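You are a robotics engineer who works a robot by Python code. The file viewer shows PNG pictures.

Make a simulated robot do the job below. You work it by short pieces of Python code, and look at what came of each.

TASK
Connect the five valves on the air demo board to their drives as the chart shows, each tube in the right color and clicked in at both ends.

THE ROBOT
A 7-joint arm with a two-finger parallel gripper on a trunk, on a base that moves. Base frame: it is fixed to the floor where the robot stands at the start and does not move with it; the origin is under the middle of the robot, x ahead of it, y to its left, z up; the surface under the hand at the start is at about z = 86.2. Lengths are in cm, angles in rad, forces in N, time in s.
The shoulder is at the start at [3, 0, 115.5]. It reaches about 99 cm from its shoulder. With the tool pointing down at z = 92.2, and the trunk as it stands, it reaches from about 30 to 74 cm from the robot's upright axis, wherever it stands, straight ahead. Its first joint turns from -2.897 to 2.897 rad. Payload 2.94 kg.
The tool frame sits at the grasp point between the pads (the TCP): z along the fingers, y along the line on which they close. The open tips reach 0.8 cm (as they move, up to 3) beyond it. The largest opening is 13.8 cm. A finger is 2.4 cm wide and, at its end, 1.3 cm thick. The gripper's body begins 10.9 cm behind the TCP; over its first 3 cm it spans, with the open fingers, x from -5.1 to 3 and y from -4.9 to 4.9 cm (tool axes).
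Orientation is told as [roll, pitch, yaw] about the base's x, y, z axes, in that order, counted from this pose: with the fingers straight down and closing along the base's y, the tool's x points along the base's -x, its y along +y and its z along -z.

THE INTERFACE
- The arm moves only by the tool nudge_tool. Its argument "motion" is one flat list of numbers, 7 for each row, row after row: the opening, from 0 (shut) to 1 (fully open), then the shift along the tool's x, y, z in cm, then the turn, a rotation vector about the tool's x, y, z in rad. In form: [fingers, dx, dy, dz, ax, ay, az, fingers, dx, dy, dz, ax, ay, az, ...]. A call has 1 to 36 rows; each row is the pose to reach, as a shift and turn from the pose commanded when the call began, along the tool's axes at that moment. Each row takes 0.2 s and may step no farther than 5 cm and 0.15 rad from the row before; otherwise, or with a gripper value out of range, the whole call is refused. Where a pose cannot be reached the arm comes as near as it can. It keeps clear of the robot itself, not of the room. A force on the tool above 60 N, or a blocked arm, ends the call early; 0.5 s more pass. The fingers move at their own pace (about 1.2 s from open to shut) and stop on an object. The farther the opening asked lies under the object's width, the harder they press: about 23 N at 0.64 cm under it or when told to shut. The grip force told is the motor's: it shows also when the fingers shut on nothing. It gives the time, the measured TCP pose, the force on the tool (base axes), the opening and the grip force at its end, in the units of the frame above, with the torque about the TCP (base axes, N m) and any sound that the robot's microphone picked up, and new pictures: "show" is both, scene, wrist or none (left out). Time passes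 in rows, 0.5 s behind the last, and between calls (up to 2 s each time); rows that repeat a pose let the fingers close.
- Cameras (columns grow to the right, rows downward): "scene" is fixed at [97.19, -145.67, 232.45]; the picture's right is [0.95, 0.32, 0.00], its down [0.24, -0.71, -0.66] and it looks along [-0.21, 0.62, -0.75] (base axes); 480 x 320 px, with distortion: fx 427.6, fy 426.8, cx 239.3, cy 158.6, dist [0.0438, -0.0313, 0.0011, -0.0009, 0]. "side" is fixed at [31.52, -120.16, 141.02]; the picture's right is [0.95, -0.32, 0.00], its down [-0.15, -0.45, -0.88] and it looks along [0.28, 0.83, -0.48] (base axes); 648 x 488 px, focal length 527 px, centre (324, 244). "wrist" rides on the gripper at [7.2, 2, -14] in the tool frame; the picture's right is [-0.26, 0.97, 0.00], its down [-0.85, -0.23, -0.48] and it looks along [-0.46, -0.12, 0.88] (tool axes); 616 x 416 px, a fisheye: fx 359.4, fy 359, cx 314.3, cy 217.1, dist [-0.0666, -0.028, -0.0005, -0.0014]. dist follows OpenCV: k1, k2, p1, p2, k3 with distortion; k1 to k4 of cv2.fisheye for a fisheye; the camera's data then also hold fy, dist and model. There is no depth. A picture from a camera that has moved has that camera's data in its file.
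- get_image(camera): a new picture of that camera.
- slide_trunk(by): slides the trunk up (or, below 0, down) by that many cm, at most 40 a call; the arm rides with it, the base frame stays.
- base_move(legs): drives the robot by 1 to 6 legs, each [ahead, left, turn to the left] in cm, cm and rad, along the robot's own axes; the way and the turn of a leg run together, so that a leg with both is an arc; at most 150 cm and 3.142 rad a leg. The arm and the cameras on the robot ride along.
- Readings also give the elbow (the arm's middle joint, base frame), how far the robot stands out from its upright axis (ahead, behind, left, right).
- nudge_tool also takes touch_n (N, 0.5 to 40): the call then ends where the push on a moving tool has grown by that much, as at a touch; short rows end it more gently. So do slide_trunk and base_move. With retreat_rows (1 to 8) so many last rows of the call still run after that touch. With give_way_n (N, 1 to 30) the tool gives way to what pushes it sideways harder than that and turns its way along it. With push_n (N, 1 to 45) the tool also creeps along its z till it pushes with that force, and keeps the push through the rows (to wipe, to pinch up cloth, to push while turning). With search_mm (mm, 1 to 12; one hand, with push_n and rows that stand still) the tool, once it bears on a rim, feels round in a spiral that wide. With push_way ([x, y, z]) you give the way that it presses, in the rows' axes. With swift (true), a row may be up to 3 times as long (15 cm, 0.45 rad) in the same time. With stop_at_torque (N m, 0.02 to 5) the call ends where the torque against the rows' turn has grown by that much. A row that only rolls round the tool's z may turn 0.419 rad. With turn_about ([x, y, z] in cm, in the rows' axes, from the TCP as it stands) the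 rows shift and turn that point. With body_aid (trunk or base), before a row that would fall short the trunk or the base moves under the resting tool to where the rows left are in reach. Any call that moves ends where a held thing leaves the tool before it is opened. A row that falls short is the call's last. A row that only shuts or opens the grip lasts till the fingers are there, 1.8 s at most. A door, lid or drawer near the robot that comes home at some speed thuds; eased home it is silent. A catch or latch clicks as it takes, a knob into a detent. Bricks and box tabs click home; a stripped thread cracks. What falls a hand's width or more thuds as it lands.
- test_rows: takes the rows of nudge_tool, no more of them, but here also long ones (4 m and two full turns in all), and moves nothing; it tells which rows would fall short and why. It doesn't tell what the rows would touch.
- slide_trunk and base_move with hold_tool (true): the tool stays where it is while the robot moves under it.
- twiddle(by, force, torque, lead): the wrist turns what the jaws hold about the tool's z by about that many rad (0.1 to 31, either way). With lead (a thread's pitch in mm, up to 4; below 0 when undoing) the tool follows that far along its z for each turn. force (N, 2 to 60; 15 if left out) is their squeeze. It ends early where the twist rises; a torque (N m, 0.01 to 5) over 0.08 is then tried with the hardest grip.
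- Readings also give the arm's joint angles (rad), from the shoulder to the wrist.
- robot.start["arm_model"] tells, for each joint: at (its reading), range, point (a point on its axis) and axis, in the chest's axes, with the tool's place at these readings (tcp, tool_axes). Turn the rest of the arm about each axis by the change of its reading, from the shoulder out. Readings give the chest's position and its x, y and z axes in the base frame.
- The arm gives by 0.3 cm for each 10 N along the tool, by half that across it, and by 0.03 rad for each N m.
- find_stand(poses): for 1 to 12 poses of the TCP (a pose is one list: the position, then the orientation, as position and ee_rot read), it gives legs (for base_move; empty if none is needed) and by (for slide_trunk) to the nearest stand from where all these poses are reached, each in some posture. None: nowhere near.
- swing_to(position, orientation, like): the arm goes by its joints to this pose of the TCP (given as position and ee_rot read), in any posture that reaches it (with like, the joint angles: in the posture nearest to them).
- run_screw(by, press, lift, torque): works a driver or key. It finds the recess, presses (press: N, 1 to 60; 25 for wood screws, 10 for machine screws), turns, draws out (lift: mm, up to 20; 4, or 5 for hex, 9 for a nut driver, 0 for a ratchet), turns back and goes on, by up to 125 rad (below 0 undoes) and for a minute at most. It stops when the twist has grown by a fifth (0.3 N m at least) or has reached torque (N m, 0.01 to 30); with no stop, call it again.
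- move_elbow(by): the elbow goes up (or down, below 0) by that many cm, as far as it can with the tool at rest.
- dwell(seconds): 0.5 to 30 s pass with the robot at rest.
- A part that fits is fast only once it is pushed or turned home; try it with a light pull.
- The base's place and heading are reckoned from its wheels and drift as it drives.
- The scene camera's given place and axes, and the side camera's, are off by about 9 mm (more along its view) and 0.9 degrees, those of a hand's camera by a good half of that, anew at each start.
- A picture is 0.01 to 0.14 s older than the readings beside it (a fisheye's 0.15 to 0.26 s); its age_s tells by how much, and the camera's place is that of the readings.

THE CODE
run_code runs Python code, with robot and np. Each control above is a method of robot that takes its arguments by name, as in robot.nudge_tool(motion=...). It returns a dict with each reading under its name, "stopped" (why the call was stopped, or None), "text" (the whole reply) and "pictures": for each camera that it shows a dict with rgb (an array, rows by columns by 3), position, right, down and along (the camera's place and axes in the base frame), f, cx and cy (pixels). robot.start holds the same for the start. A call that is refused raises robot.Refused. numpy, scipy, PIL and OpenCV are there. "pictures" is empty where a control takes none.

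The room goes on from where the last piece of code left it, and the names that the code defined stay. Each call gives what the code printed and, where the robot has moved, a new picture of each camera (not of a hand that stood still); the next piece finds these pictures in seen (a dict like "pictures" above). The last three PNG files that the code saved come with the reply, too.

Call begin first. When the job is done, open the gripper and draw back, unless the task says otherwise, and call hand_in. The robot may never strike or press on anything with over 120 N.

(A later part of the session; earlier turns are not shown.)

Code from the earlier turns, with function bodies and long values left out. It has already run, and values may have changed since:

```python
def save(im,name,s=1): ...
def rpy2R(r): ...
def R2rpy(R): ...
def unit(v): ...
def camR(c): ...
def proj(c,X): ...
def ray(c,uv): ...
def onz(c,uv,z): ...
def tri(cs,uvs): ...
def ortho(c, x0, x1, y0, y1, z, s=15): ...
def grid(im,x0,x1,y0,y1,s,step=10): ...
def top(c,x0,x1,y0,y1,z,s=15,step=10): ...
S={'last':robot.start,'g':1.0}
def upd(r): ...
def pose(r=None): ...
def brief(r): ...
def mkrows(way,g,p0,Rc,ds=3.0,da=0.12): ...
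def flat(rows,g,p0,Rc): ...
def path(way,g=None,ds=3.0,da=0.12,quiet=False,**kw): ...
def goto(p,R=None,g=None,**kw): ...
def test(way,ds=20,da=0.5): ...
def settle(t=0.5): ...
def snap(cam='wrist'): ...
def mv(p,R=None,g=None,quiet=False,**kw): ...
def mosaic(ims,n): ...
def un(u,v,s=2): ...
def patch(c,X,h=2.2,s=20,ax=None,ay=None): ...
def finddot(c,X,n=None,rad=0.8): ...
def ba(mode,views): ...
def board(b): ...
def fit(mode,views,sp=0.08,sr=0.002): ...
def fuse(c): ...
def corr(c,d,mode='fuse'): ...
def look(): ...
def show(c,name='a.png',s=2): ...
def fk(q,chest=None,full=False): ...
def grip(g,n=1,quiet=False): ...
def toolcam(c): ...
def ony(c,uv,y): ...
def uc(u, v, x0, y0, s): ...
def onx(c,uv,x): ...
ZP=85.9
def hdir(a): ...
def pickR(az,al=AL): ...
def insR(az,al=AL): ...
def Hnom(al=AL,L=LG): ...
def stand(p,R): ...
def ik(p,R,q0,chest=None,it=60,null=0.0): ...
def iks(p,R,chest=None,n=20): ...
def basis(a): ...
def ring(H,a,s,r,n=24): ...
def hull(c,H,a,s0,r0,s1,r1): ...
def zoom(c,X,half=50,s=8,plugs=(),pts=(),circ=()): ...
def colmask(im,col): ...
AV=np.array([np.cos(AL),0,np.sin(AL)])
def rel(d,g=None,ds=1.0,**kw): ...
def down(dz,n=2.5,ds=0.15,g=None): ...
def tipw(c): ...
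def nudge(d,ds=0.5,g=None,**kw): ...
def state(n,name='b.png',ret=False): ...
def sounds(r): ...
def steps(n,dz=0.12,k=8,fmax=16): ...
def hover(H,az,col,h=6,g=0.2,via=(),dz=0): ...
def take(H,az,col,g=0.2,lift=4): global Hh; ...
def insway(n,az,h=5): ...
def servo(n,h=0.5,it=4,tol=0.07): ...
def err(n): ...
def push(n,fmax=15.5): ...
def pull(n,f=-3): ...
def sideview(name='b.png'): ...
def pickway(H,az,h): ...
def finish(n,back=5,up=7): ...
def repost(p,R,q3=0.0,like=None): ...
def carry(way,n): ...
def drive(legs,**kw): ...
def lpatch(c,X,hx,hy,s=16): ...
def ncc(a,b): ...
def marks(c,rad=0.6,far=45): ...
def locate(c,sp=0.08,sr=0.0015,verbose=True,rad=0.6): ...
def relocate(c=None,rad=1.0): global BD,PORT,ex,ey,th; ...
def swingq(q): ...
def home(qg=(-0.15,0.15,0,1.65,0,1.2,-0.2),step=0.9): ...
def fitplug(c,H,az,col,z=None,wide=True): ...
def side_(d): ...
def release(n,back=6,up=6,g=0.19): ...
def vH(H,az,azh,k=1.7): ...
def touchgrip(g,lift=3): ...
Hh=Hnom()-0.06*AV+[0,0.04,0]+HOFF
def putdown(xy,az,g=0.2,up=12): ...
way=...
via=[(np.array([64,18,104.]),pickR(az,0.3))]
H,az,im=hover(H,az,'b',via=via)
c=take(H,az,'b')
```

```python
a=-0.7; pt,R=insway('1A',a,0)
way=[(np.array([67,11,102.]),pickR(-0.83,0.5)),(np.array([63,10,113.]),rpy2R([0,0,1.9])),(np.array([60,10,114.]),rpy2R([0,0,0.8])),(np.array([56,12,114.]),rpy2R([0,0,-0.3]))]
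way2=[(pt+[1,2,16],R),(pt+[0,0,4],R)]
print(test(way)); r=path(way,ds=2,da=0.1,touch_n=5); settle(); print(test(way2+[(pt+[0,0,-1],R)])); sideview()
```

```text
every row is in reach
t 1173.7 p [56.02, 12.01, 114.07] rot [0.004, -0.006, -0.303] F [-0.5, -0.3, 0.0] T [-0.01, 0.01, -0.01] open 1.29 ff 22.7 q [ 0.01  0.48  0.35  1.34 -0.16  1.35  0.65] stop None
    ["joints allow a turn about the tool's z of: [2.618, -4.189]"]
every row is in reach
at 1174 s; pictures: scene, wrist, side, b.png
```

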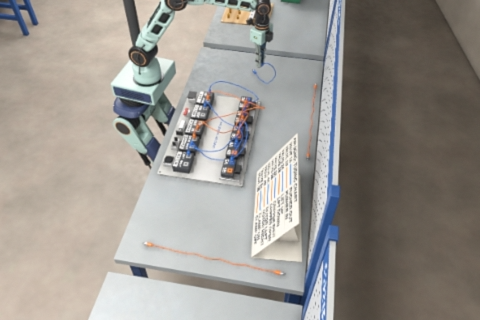

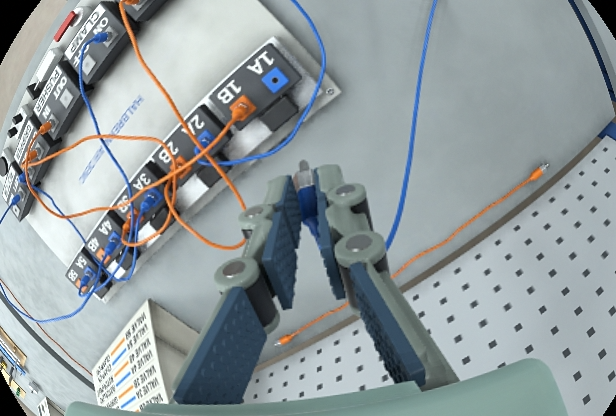

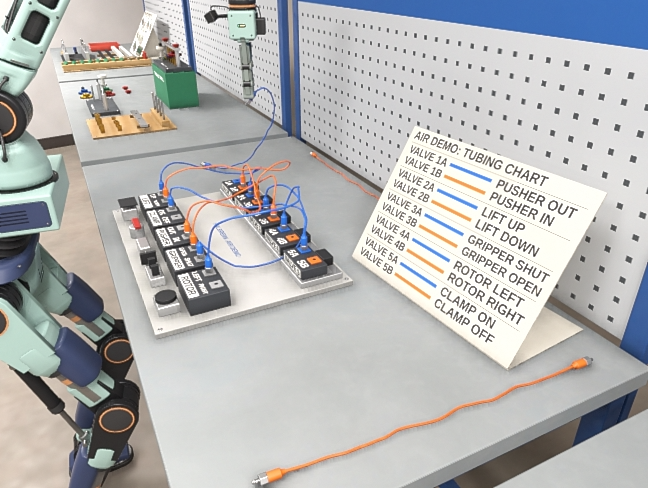

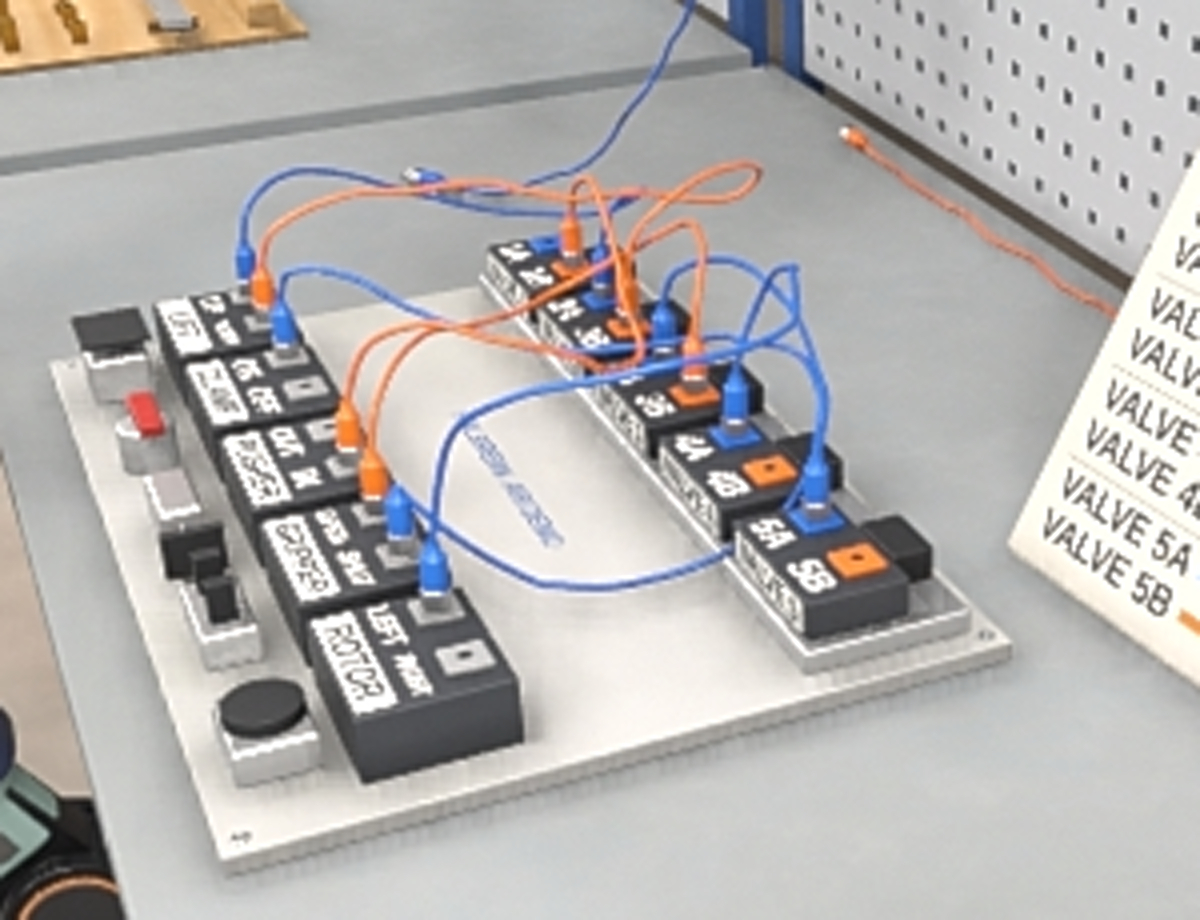

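```python
carry(way2,'1A')
```

```text
t 1182.5 p [49.22, 12.18, 97.48] rot [-0.004, -0.698, -0.698] F [0.2, 0.2, 0.7] T [-0.01, -0.01, 0.01] open 1.29 ff 22.6 q [-0.49  0.45  0.16  2.13 -1.19  0.81  2.3 ] stop None
    ["joints allow a turn about the tool's z of: [0.698, -5.411]"]
locate ['1A', 't1A', 't1B', 't2A', 't2B', 'OFF', 'OUT'] res [0.1 0.1 0.  0.2 0.1 0.1 0. ] shift [-0.03  0.1  -0.06]
err [ 0.32 -0.1  -2.6 ]
err [-0.11  0.06 -0.07]
err [-0.07 -0.05  0.11]
tilt [-0.  0. -1.]
tip-port (ahead,left,up) [0.07 0.04 0.39]
at 1186 s; pictures: scene, wrist, side, a.png, b.png
```

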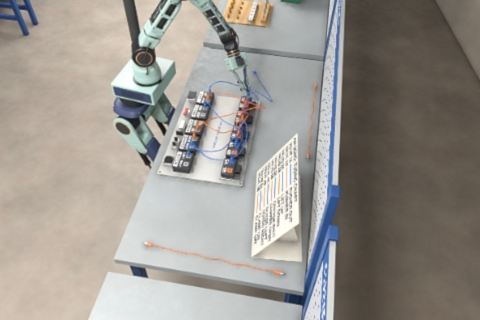

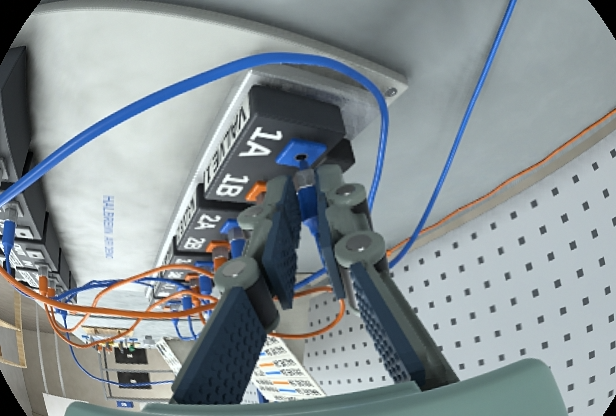

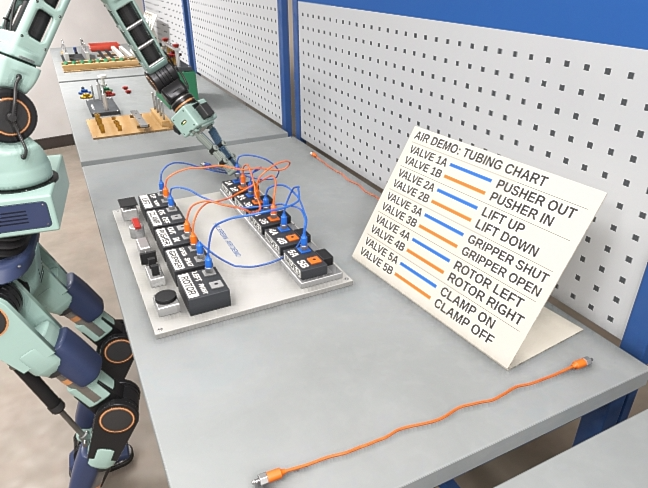

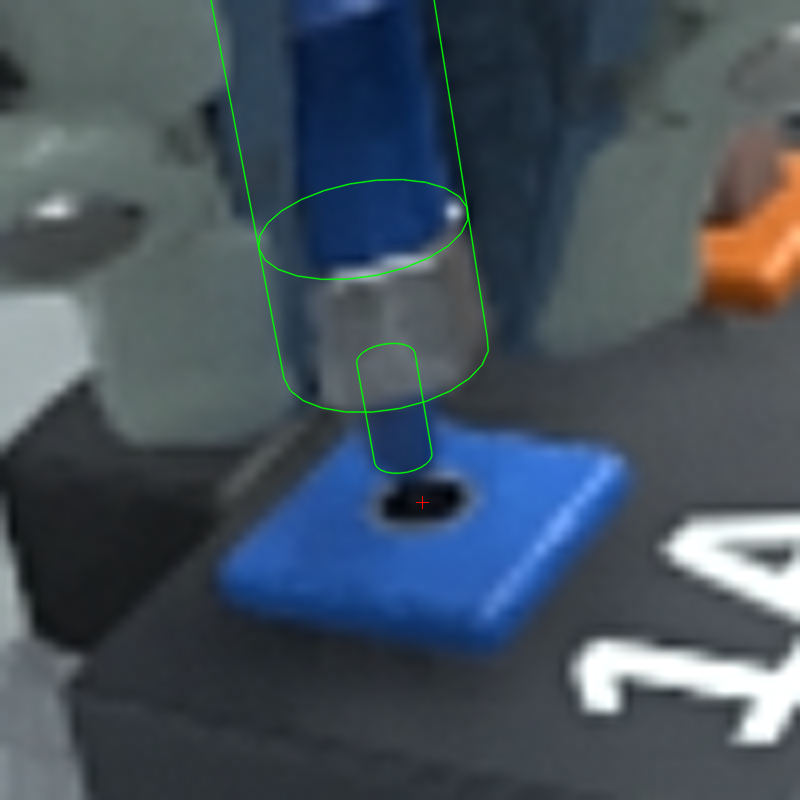

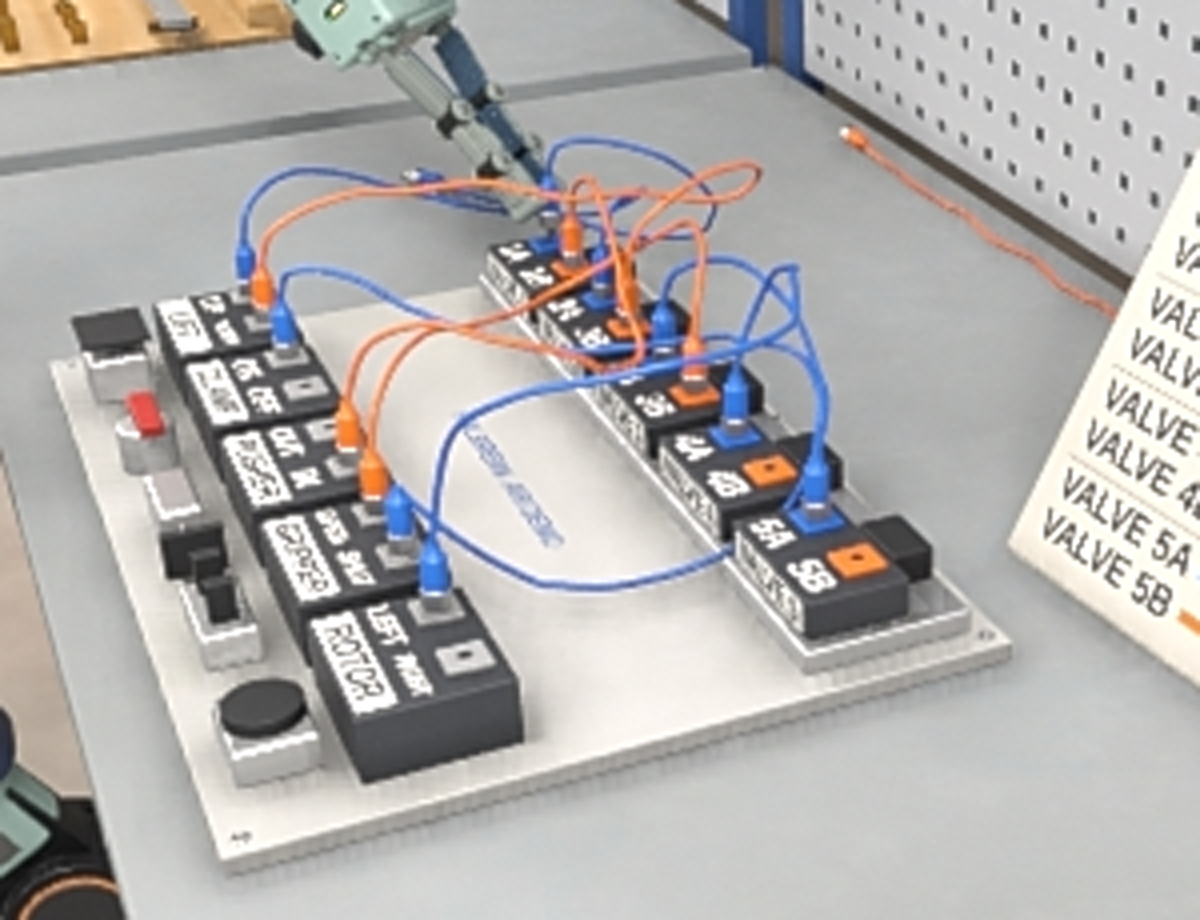

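```python
side_(-0.07); finish('1A',back=6,up=12)
```

```text
touch [-0.05  0.01 -0.09] [1.19, -0.08, -0.16] []
[-0.03  0.   -0.11] F [-0.48  2.1   2.5 ] 1.29 []
[-0.02 -0.   -0.13] F [0.05 0.67 4.69] 1.29 []
[-0.06  0.01 -0.21] F [-1.37  1.11  6.51] 1.29 []
[-0.02 -0.01 -0.3 ] F [-1.19  0.58  8.88] 1.29 []
[ 0.03 -0.02 -0.37] F [-0.87  0.62 10.41] 1.29 []
[ 0.   -0.02 -0.55] F [-0.1   0.31  9.13] 1.29 []
[ 0.02 -0.02 -0.67] F [-0.5   0.38  8.71] 1.29 ['heard: snap']
[-0.02 -0.01 -0.73] F [0.79 2.27 9.12] 1.29 []
[-0.03 -0.03 -0.8 ] F [ 0.1   0.66 12.83] 1.29 []
tip-port (ahead,left,up) [-0.04  0.01 -0.8 ]
pull 2 [-0.11 -0.02 -0.77] F [-0.45 -0.24 -5.89] 1.29 []
t 1209.9 p [46.37, 14.53, 110.28] rot [-0.002, -0.694, -0.699] F [-0.7, 0.4, -0.1] T [-0.03, -0.02, 0.0] open 2.65 ff 0.0 q [-0.51  0.18  0.23  2.04 -0.89  1.03  1.96] stop None
    ["joints allow a turn about the tool's z of: [1.047, -5.061]"]
1A DONE
at 1210 s; pictures: scene, wrist, side, a.png
```

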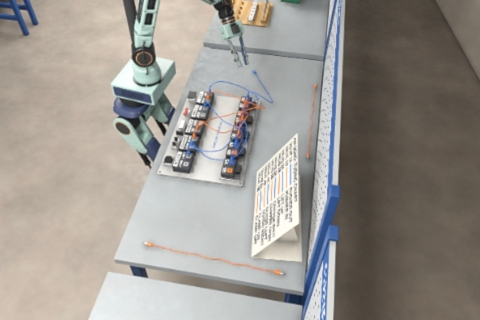

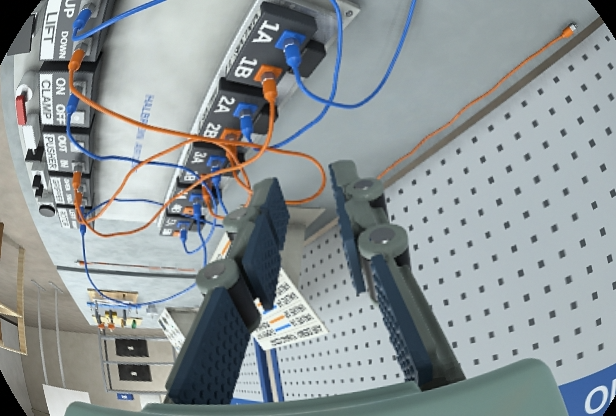

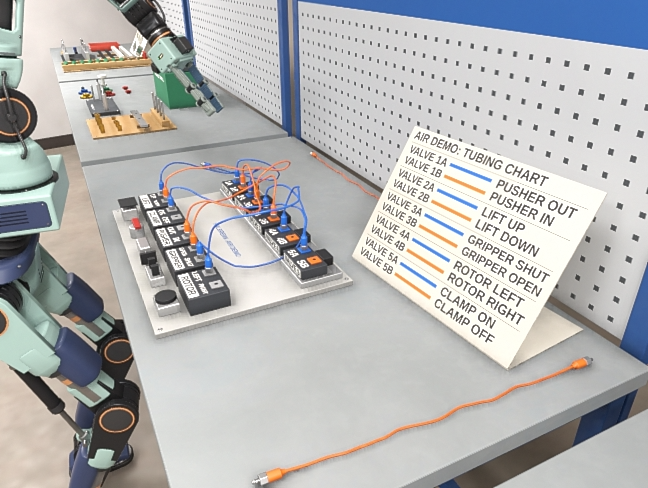

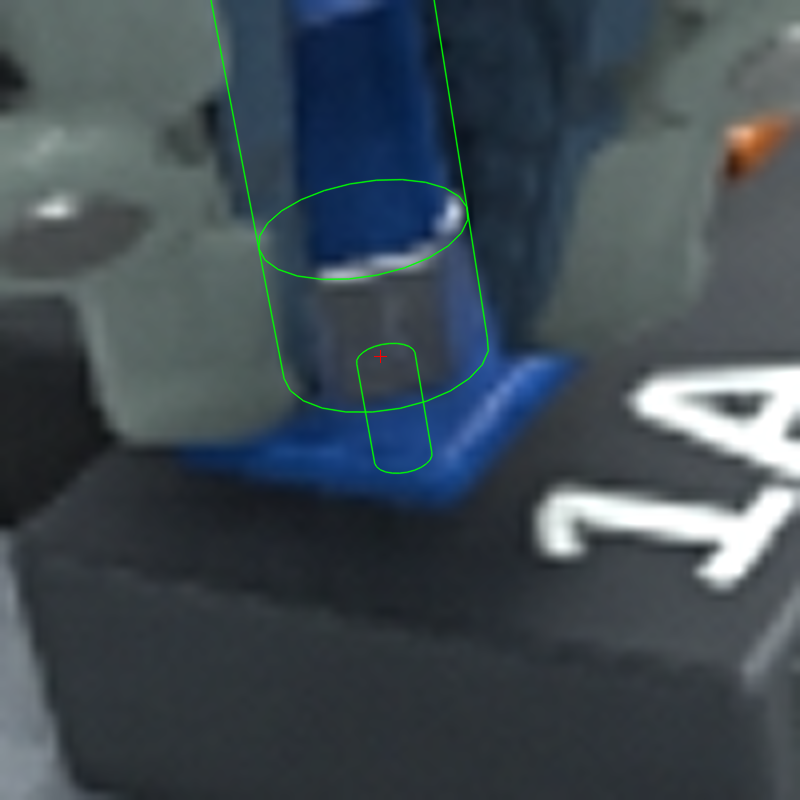

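```python
way=[(np.array([50,24,112.]),rpy2R([0,-0.2,-0.7])),(np.array([52,31,108.]),pickR(2.3,0.3))]
print(test(way)); path(way); settle(); c=look()
save(top(c,25,70,15,58,ZP,18,5),'a.png')
```

```text
every row is in reach
t 1212.4 p [52.18, 30.82, 108.04] rot [-0.001, 0.304, -0.839] F [-0.3, -2.0, 0.2] T [0.0, -0.03, -0.01] open 2.68 ff 0.0 q [-0.21  0.71  0.39  1.17  0.05  1.36  1.35] stop None
    ["joints allow a turn about the tool's z of: [1.92, -4.887]"]
at 1213 s; pictures: scene, wrist, side, a.png
```

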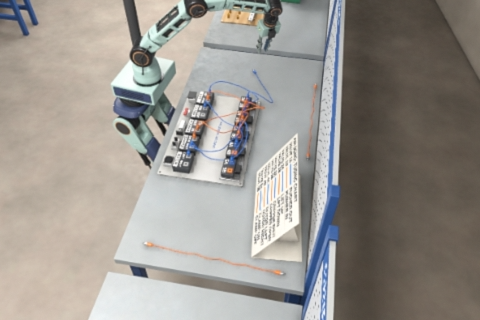

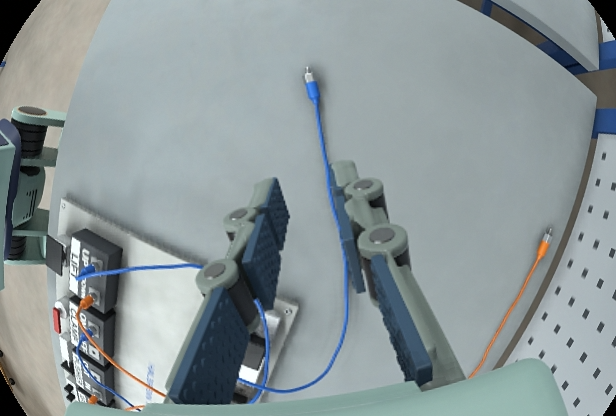

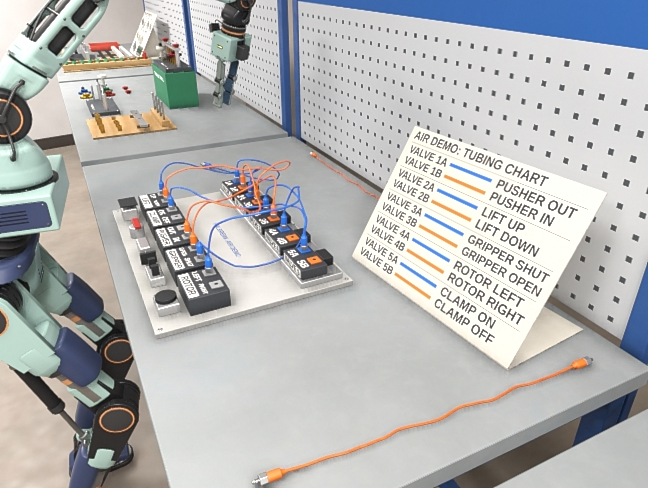

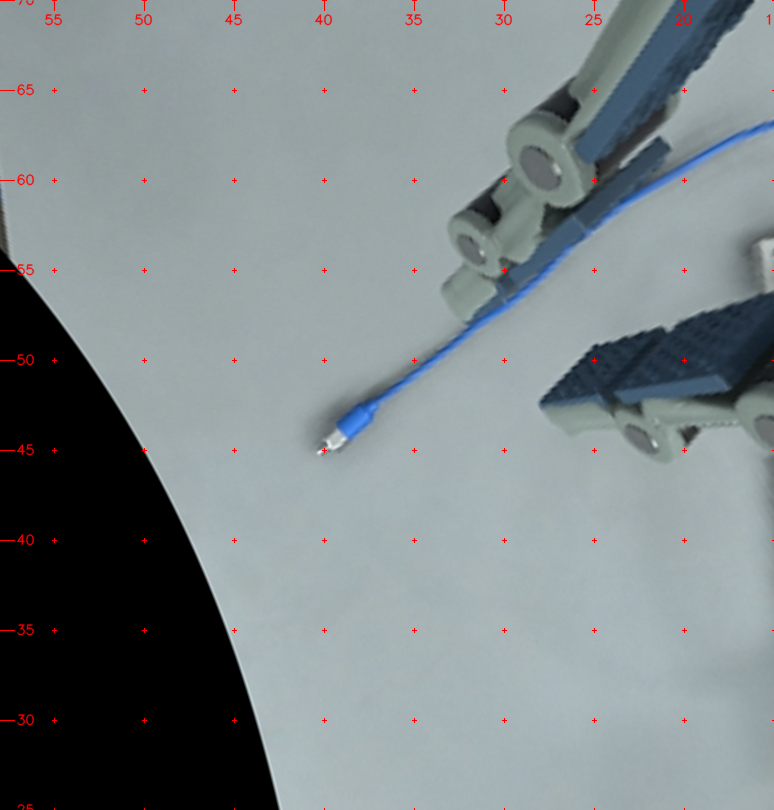

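```python
H=np.array([45.3,39.8,ZP]); az=2.28
print(test([pickway(H,az,6),pickway(H,az,0)]))
H,az,im=hover(H,az,'b'); save(im,'b.png',0.6); c=take(H,az,'b')
```

```text
every row is in reach
hover fit [45.52 39.7  85.9 ] 2.288 514
near fit [45.54 39.55 85.9 ] 2.316 703
down: z-nom -0.02 touch Ht [ 0.57 -0.02  3.56] along err 0.01 daz 0.03 728
opening 1.29 22.9
at 1224 s; pictures: scene, wrist, side, b.png, a.png
```

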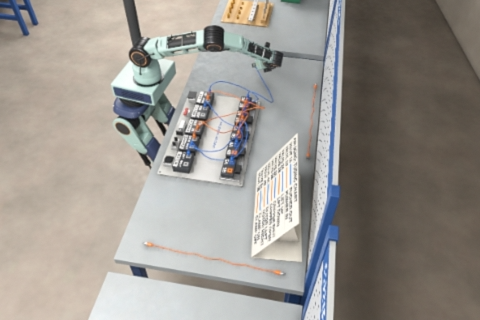

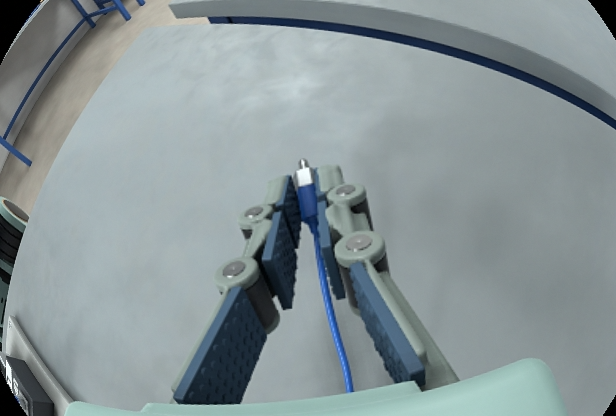

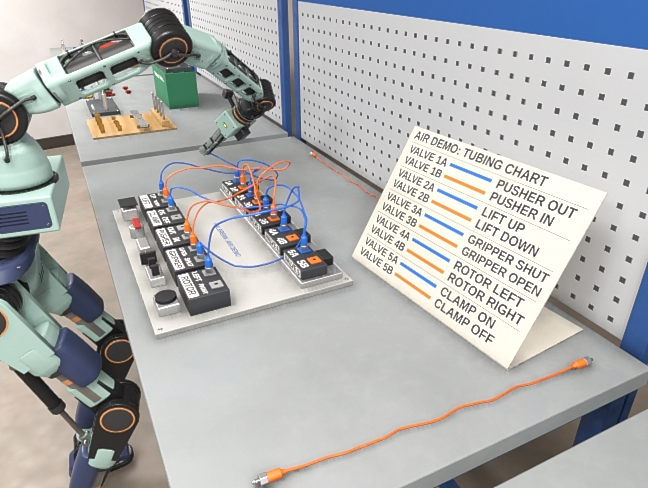

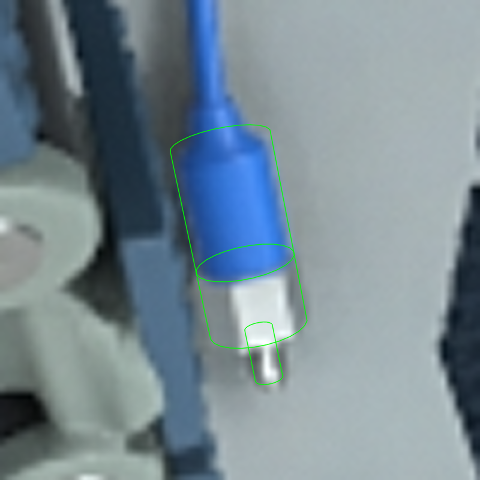

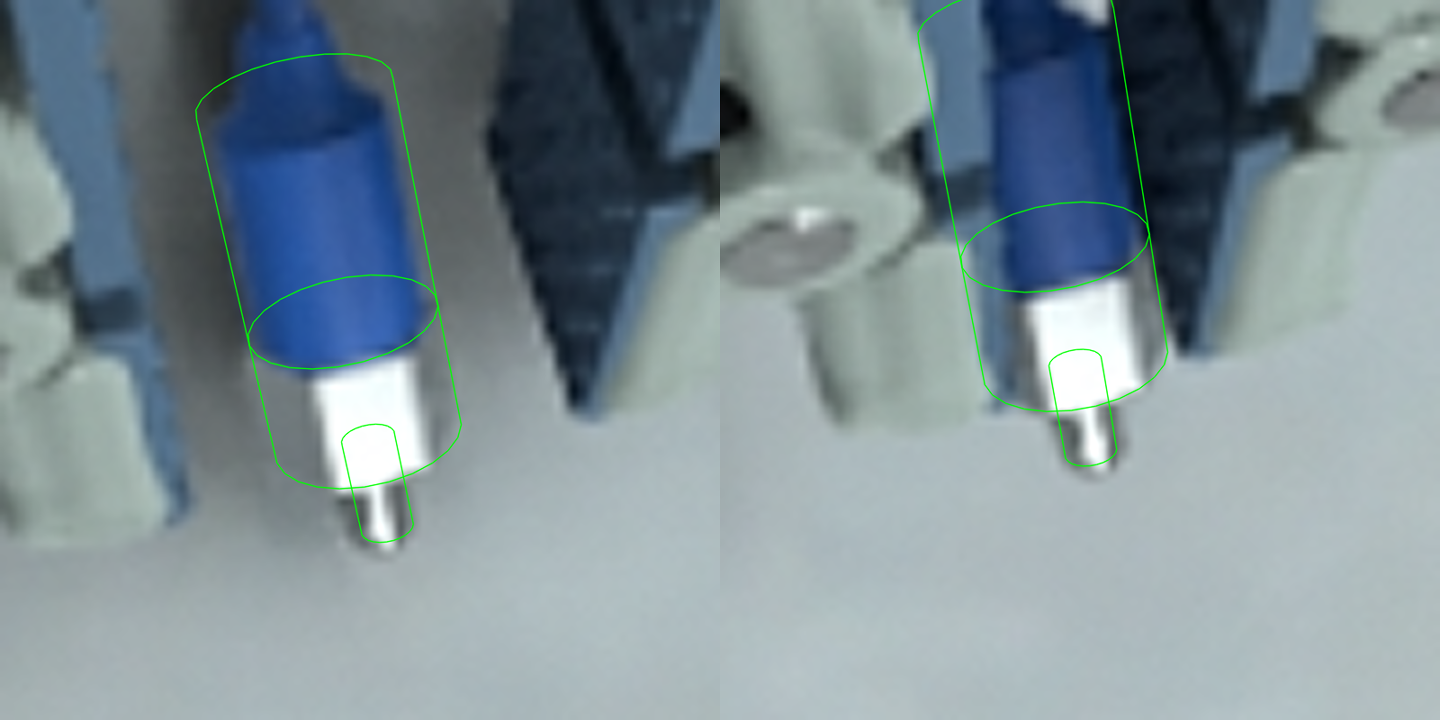

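```python
Hh=Hh+0.06*AV; a=0.14
way=[(np.array([48,35,101.]),pickR(2.4,0.5)),(np.array([49,24,112.]),rpy2R([0,0,-0.4])),(np.array([47,10,118.]),rpy2R([0,0,0])),(np.array([43,-5,117.]),rpy2R([0,-0.3,a]))]
print(test(way)); r=path(way,ds=2,da=0.1,touch_n=5); settle()
if not r['stopped']:
    drive([[-19,0,0]],hold_tool=True); c=relocate()
    pt,R=insway('OUT',a,0); way=[(pt+[0,0,16],R),(pt+[0,0,4],R)]
    print(test(way+[(pt+[0,0,-1],R)])); sideview()
```

```text
every row is in reach
t 1247.7 p [42.8, -4.92, 116.87] rot [0.005, -0.296, 0.133] F [0.5, 0.4, 0.8] T [0.02, 0.02, 0.02] open 1.29 ff 22.6 q [-0.67 -0.22 -0.74  2.05 -0.1   0.97 -0.17] stop None
    ["joints allow a turn about the tool's z of: [1.222, -3.84]"]
t 1253.1 p [42.95, -5.29, 116.82] rot [-0.001, -0.301, 0.136] F [0.4, -0.4, -0.6] T [0.01, -0.01, -0.01] open 1.29 ff 22.6 q [-0.41  0.44 -0.75  1.43  0.46  1.12 -0.53] stop None
    ['mean force: [0.22, -0.4, -0.12]']
[-18.55, -0.72, -0.003] [63.6, 28.3, 28.3, 28.3]
relocate 11 shift [0.039, -0.344, 0.0, -0.001] res 0.2 board [54.259, -12.859, 90.234, 0.132]
every row is in reach
at 1253 s; pictures: scene, wrist, side, b.png
```

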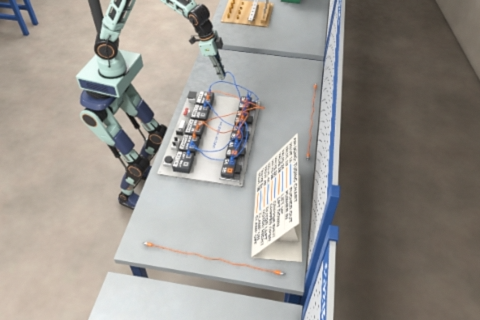

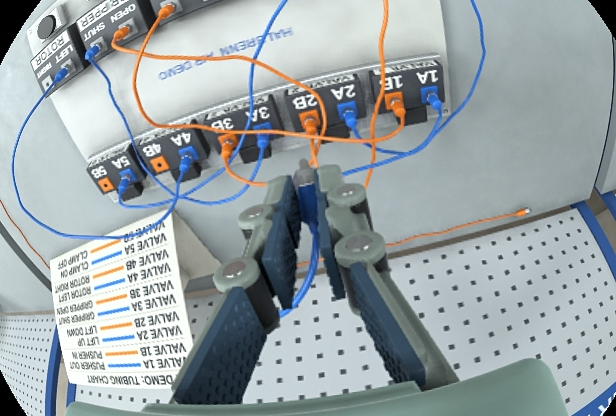

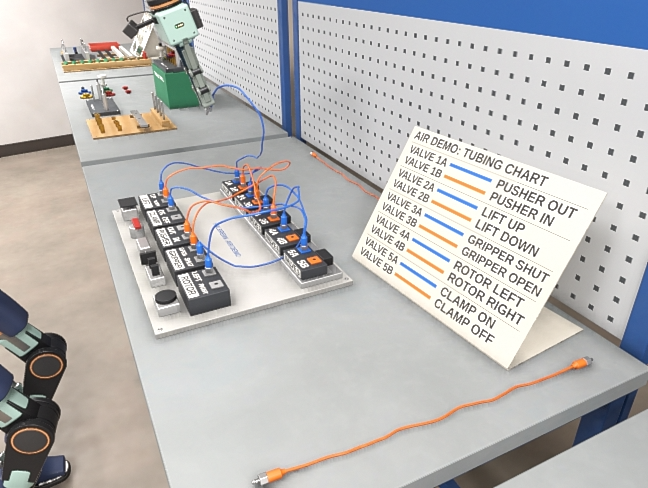

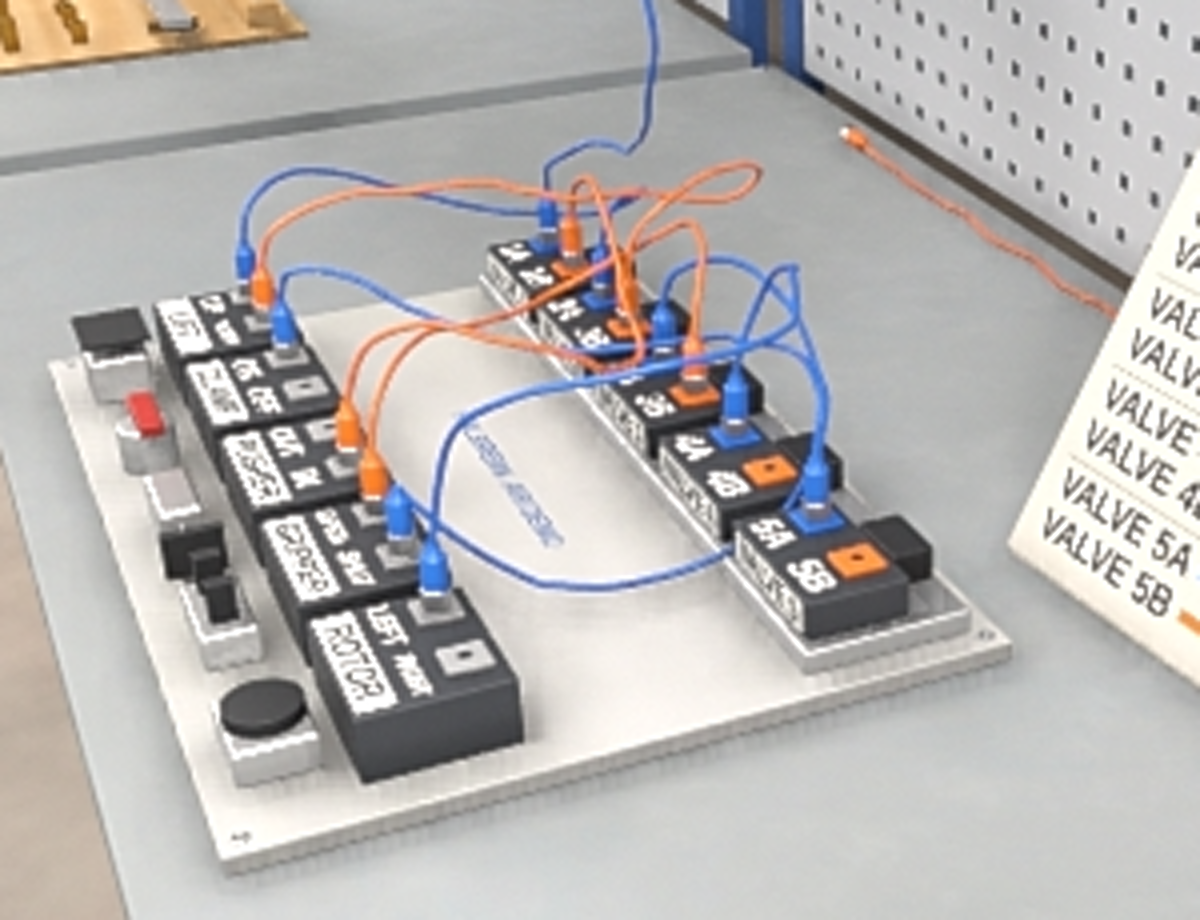

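```python
carry(way,'OUT')
```

```text
t 1264.4 p [32.6, -13.28, 97.56] rot [0.001, -0.699, 0.138] F [-0.6, 0.4, -0.5] T [0.01, 0.02, 0.01] open 1.29 ff 23.4 q [-0.07  0.38 -0.58  2.33  1.84  0.57 -2.25] stop None
    ["joints allow a turn about the tool's z of: [6.283, -0.873]"]
locate ['t1A', 't1B', 't4B', 'tUP', 'tDOWN', 'tON', 'tOFF', 'OUT', 'tOUT', 'tIN', 'tOPEN', 'tSHUT', 'tLEFT', 'RIGHT', 'tRIGHT'] res [0.1 0.2 0.1 0.1 0.1 0.1 0.1 0.1 0.1 0.1 0.1 0.1 0.  0.  0. ] shift [ 0.08 -0.18 -0.07]
err [-0.09  0.02 -2.68]
err [0.08 0.04 0.05]
err [0.07 0.05 0.03]
err [-0.04 -0.08 -0.12]
err [-0.08  0.03 -0.  ]
tilt [ 0.  0. -1.]
tip-port (ahead,left,up) [ 0.07 -0.04  0.5 ]
at 1270 s; pictures: scene, wrist, side, a.png, b.png
```

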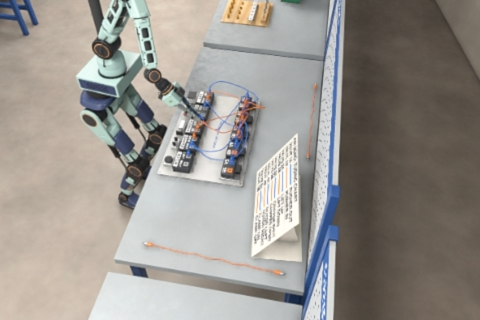

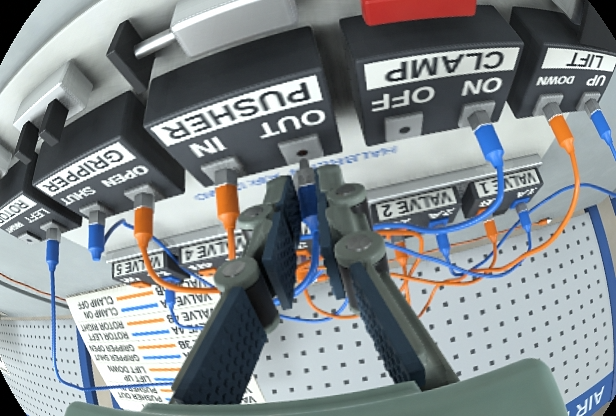

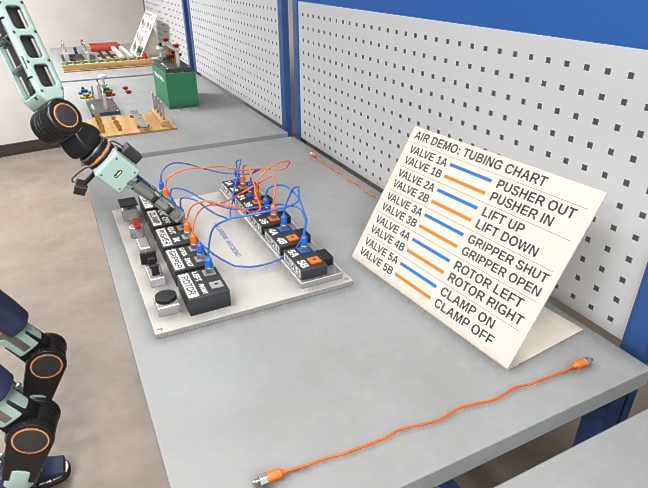

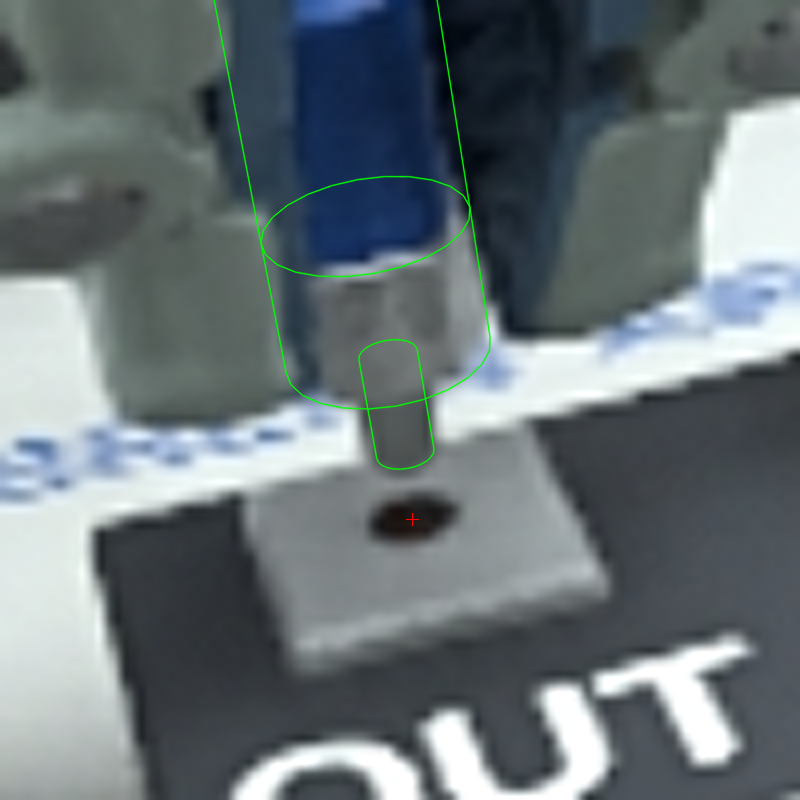

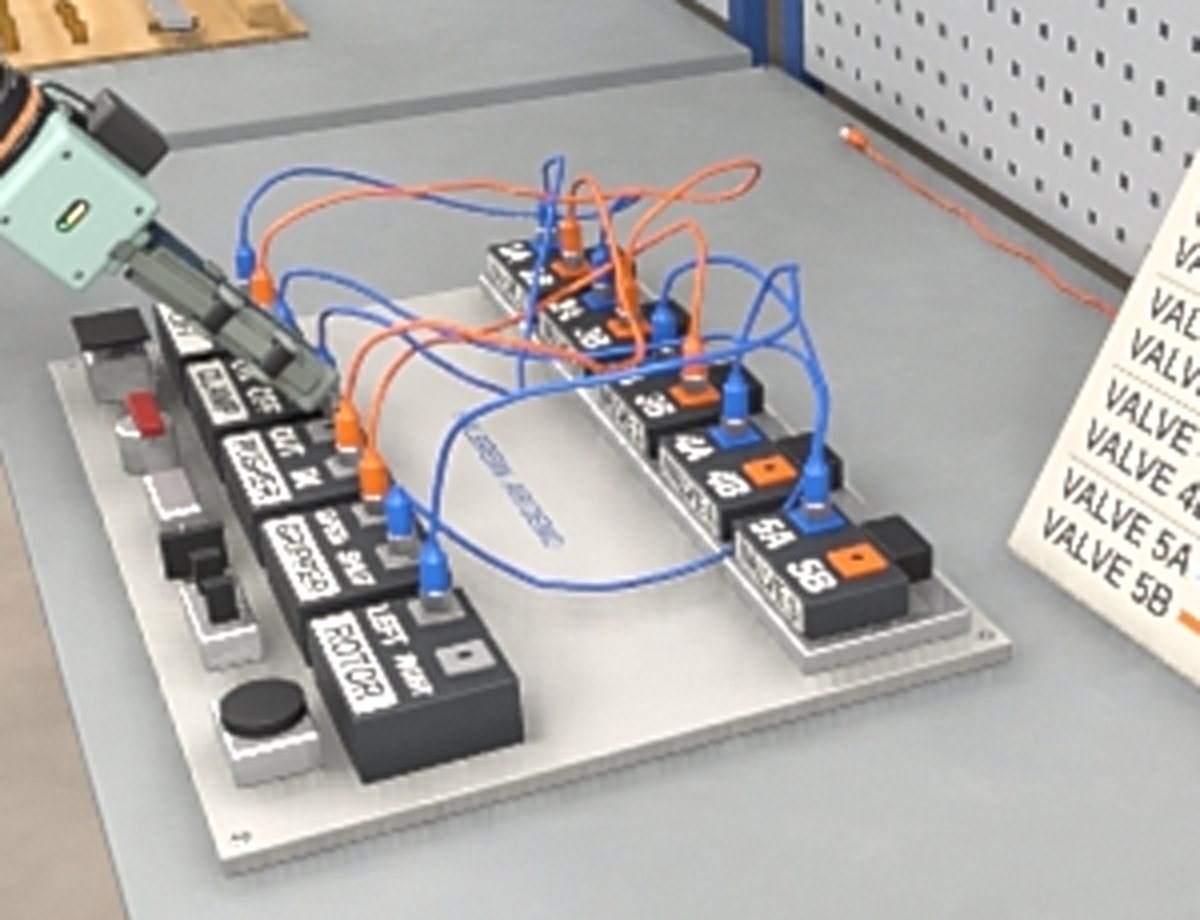

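```python
finish('OUT',back=5,up=12)
```

```text
touch [ 0.   -0.02 -0.16] [0.43, 0.0, -0.19] []
[ 0.   -0.02 -0.16] F [-0.1  -0.1   2.45] 1.29 []
[-0.   -0.02 -0.22] F [1.45 0.56 5.34] 1.29 []
[ 0.   -0.03 -0.3 ] F [-0.68  1.79  7.66] 1.29 []
[ 0.   -0.04 -0.33] F [-1.03  1.24  9.  ] 1.29 []
[ 0.01 -0.04 -0.38] F [-0.76  0.5  10.61] 1.29 []
[ 0.01 -0.04 -0.44] F [-0.62  0.49 10.67] 1.29 []
[ 0.01 -0.05 -0.63] F [-0.52  0.46  8.37] 1.29 []
[ 0.01 -0.04 -0.75] F [-0.79  0.23  8.86] 1.29 ['heard: snap']
[ 0.01 -0.04 -0.82] F [-0.76  0.83 10.44] 1.29 []
[ 0.01 -0.04 -0.82] F [-0.83  0.8  12.93] 1.29 []
tip-port (ahead,left,up) [ 0.01 -0.04 -0.82]
pull 4 [-0.04 -0.04 -0.82] F [-0.5   0.07 -8.11] 1.29 []
t 1295.6 p [29.4, -13.71, 109.49] rot [0.0, -0.698, 0.14] F [0.6, 0.6, 0.0] T [0.01, 0.02, -0.02] open 2.63 ff 0.0 q [-0.13 -0.01 -0.65  2.3   1.    0.47 -1.48] stop None
    ["joints allow a turn about the tool's z of: [4.363, -1.396]"]
OUT DONE
at 1296 s; pictures: scene, wrist, side, a.png
```

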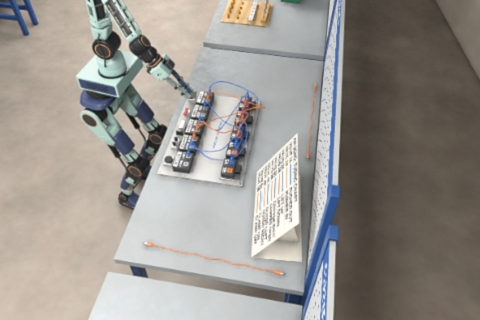

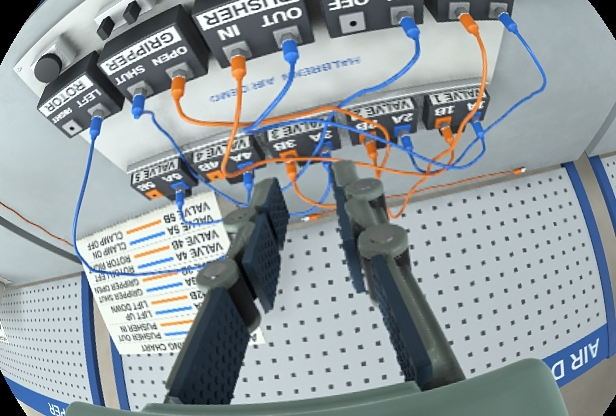

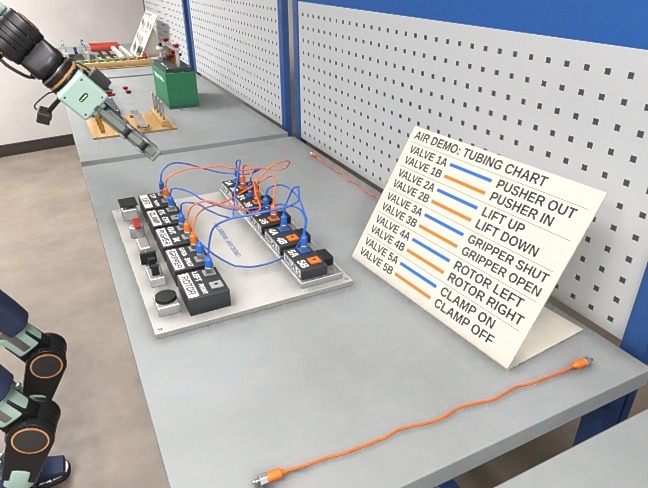

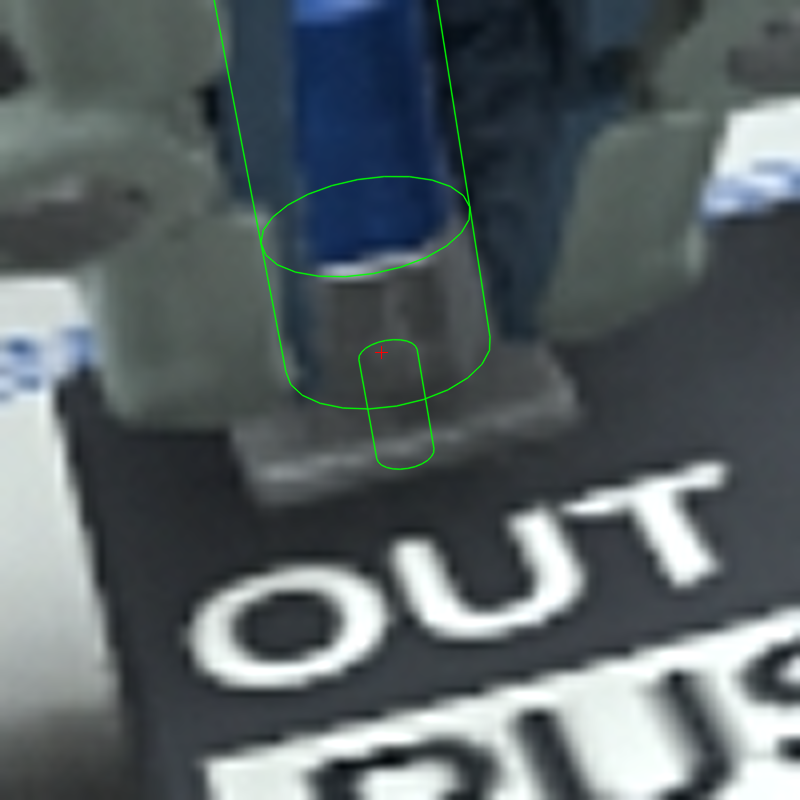

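```python
path([(np.array([31,-12,118.]),rpy2R([0,-0.5,0.1])),(np.array([36,-4,122.]),rpy2R([0,0,0]))],g=0.5); settle()
drive([[10,-25,0]]); cA=relocate(); imA=cA
save(top(cA,20,80,-70,0,95,12,10),'a.png')
drive([[0,-25,0]]); cB=relocate()
save(top(cB,20,80,-70,0,95,12,10),'b.png')
```

```text
t 1297.7 p [36.04, -4.14, 121.81] rot [-0.003, 0.008, -0.004] F [0.0, -0.6, -0.1] T [-0.01, -0.01, 0.03] open 6.84 ff 0.1 q [-0.21  0.41 -0.42  1.22  0.16  1.55 -0.18] stop None
    ["joints allow a turn about the tool's z of: [3.665, -2.967]"]
t 1301.7 p [45.69, -29.7, 121.91] rot [-0.003, 0.002, -0.014] F [0.0, 0.2, -0.4] T [-0.01, -0.01, -0.02] open 6.84 ff 0.0 q [-0.2   0.4  -0.42  1.22  0.16  1.55 -0.18] stop None
    ['mean force: [-0.08, -0.05, -0.61]']
[-8.57, -25.33, -0.007] [59.6, 28.3, 28.3, 28.3]
relocate 10 shift [-0.243, -0.219, -0.002, 0.004] res 0.1 board [54.016, -13.078, 90.234, 0.131]
t 1305.0 p [45.86, -53.12, 121.8] rot [0.001, 0.003, -0.005] F [-0.1, 0.4, -0.8] T [0.03, -0.01, -0.02] open 6.84 ff 0.0 q [-0.2   0.4  -0.42  1.22  0.16  1.55 -0.18] stop None
    ['mean force: [-0.09, 0.03, 0.28]']
[-8.84, -49.42, 0.0] [59.6, 28.3, 28.3, 28.3]
too few [('RIGHT', array([ 37.75, -38.97,  90.23]), array([402.51,  21.24]))]
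at 1305 s; pictures: scene, wrist, side, a.png, b.png
```

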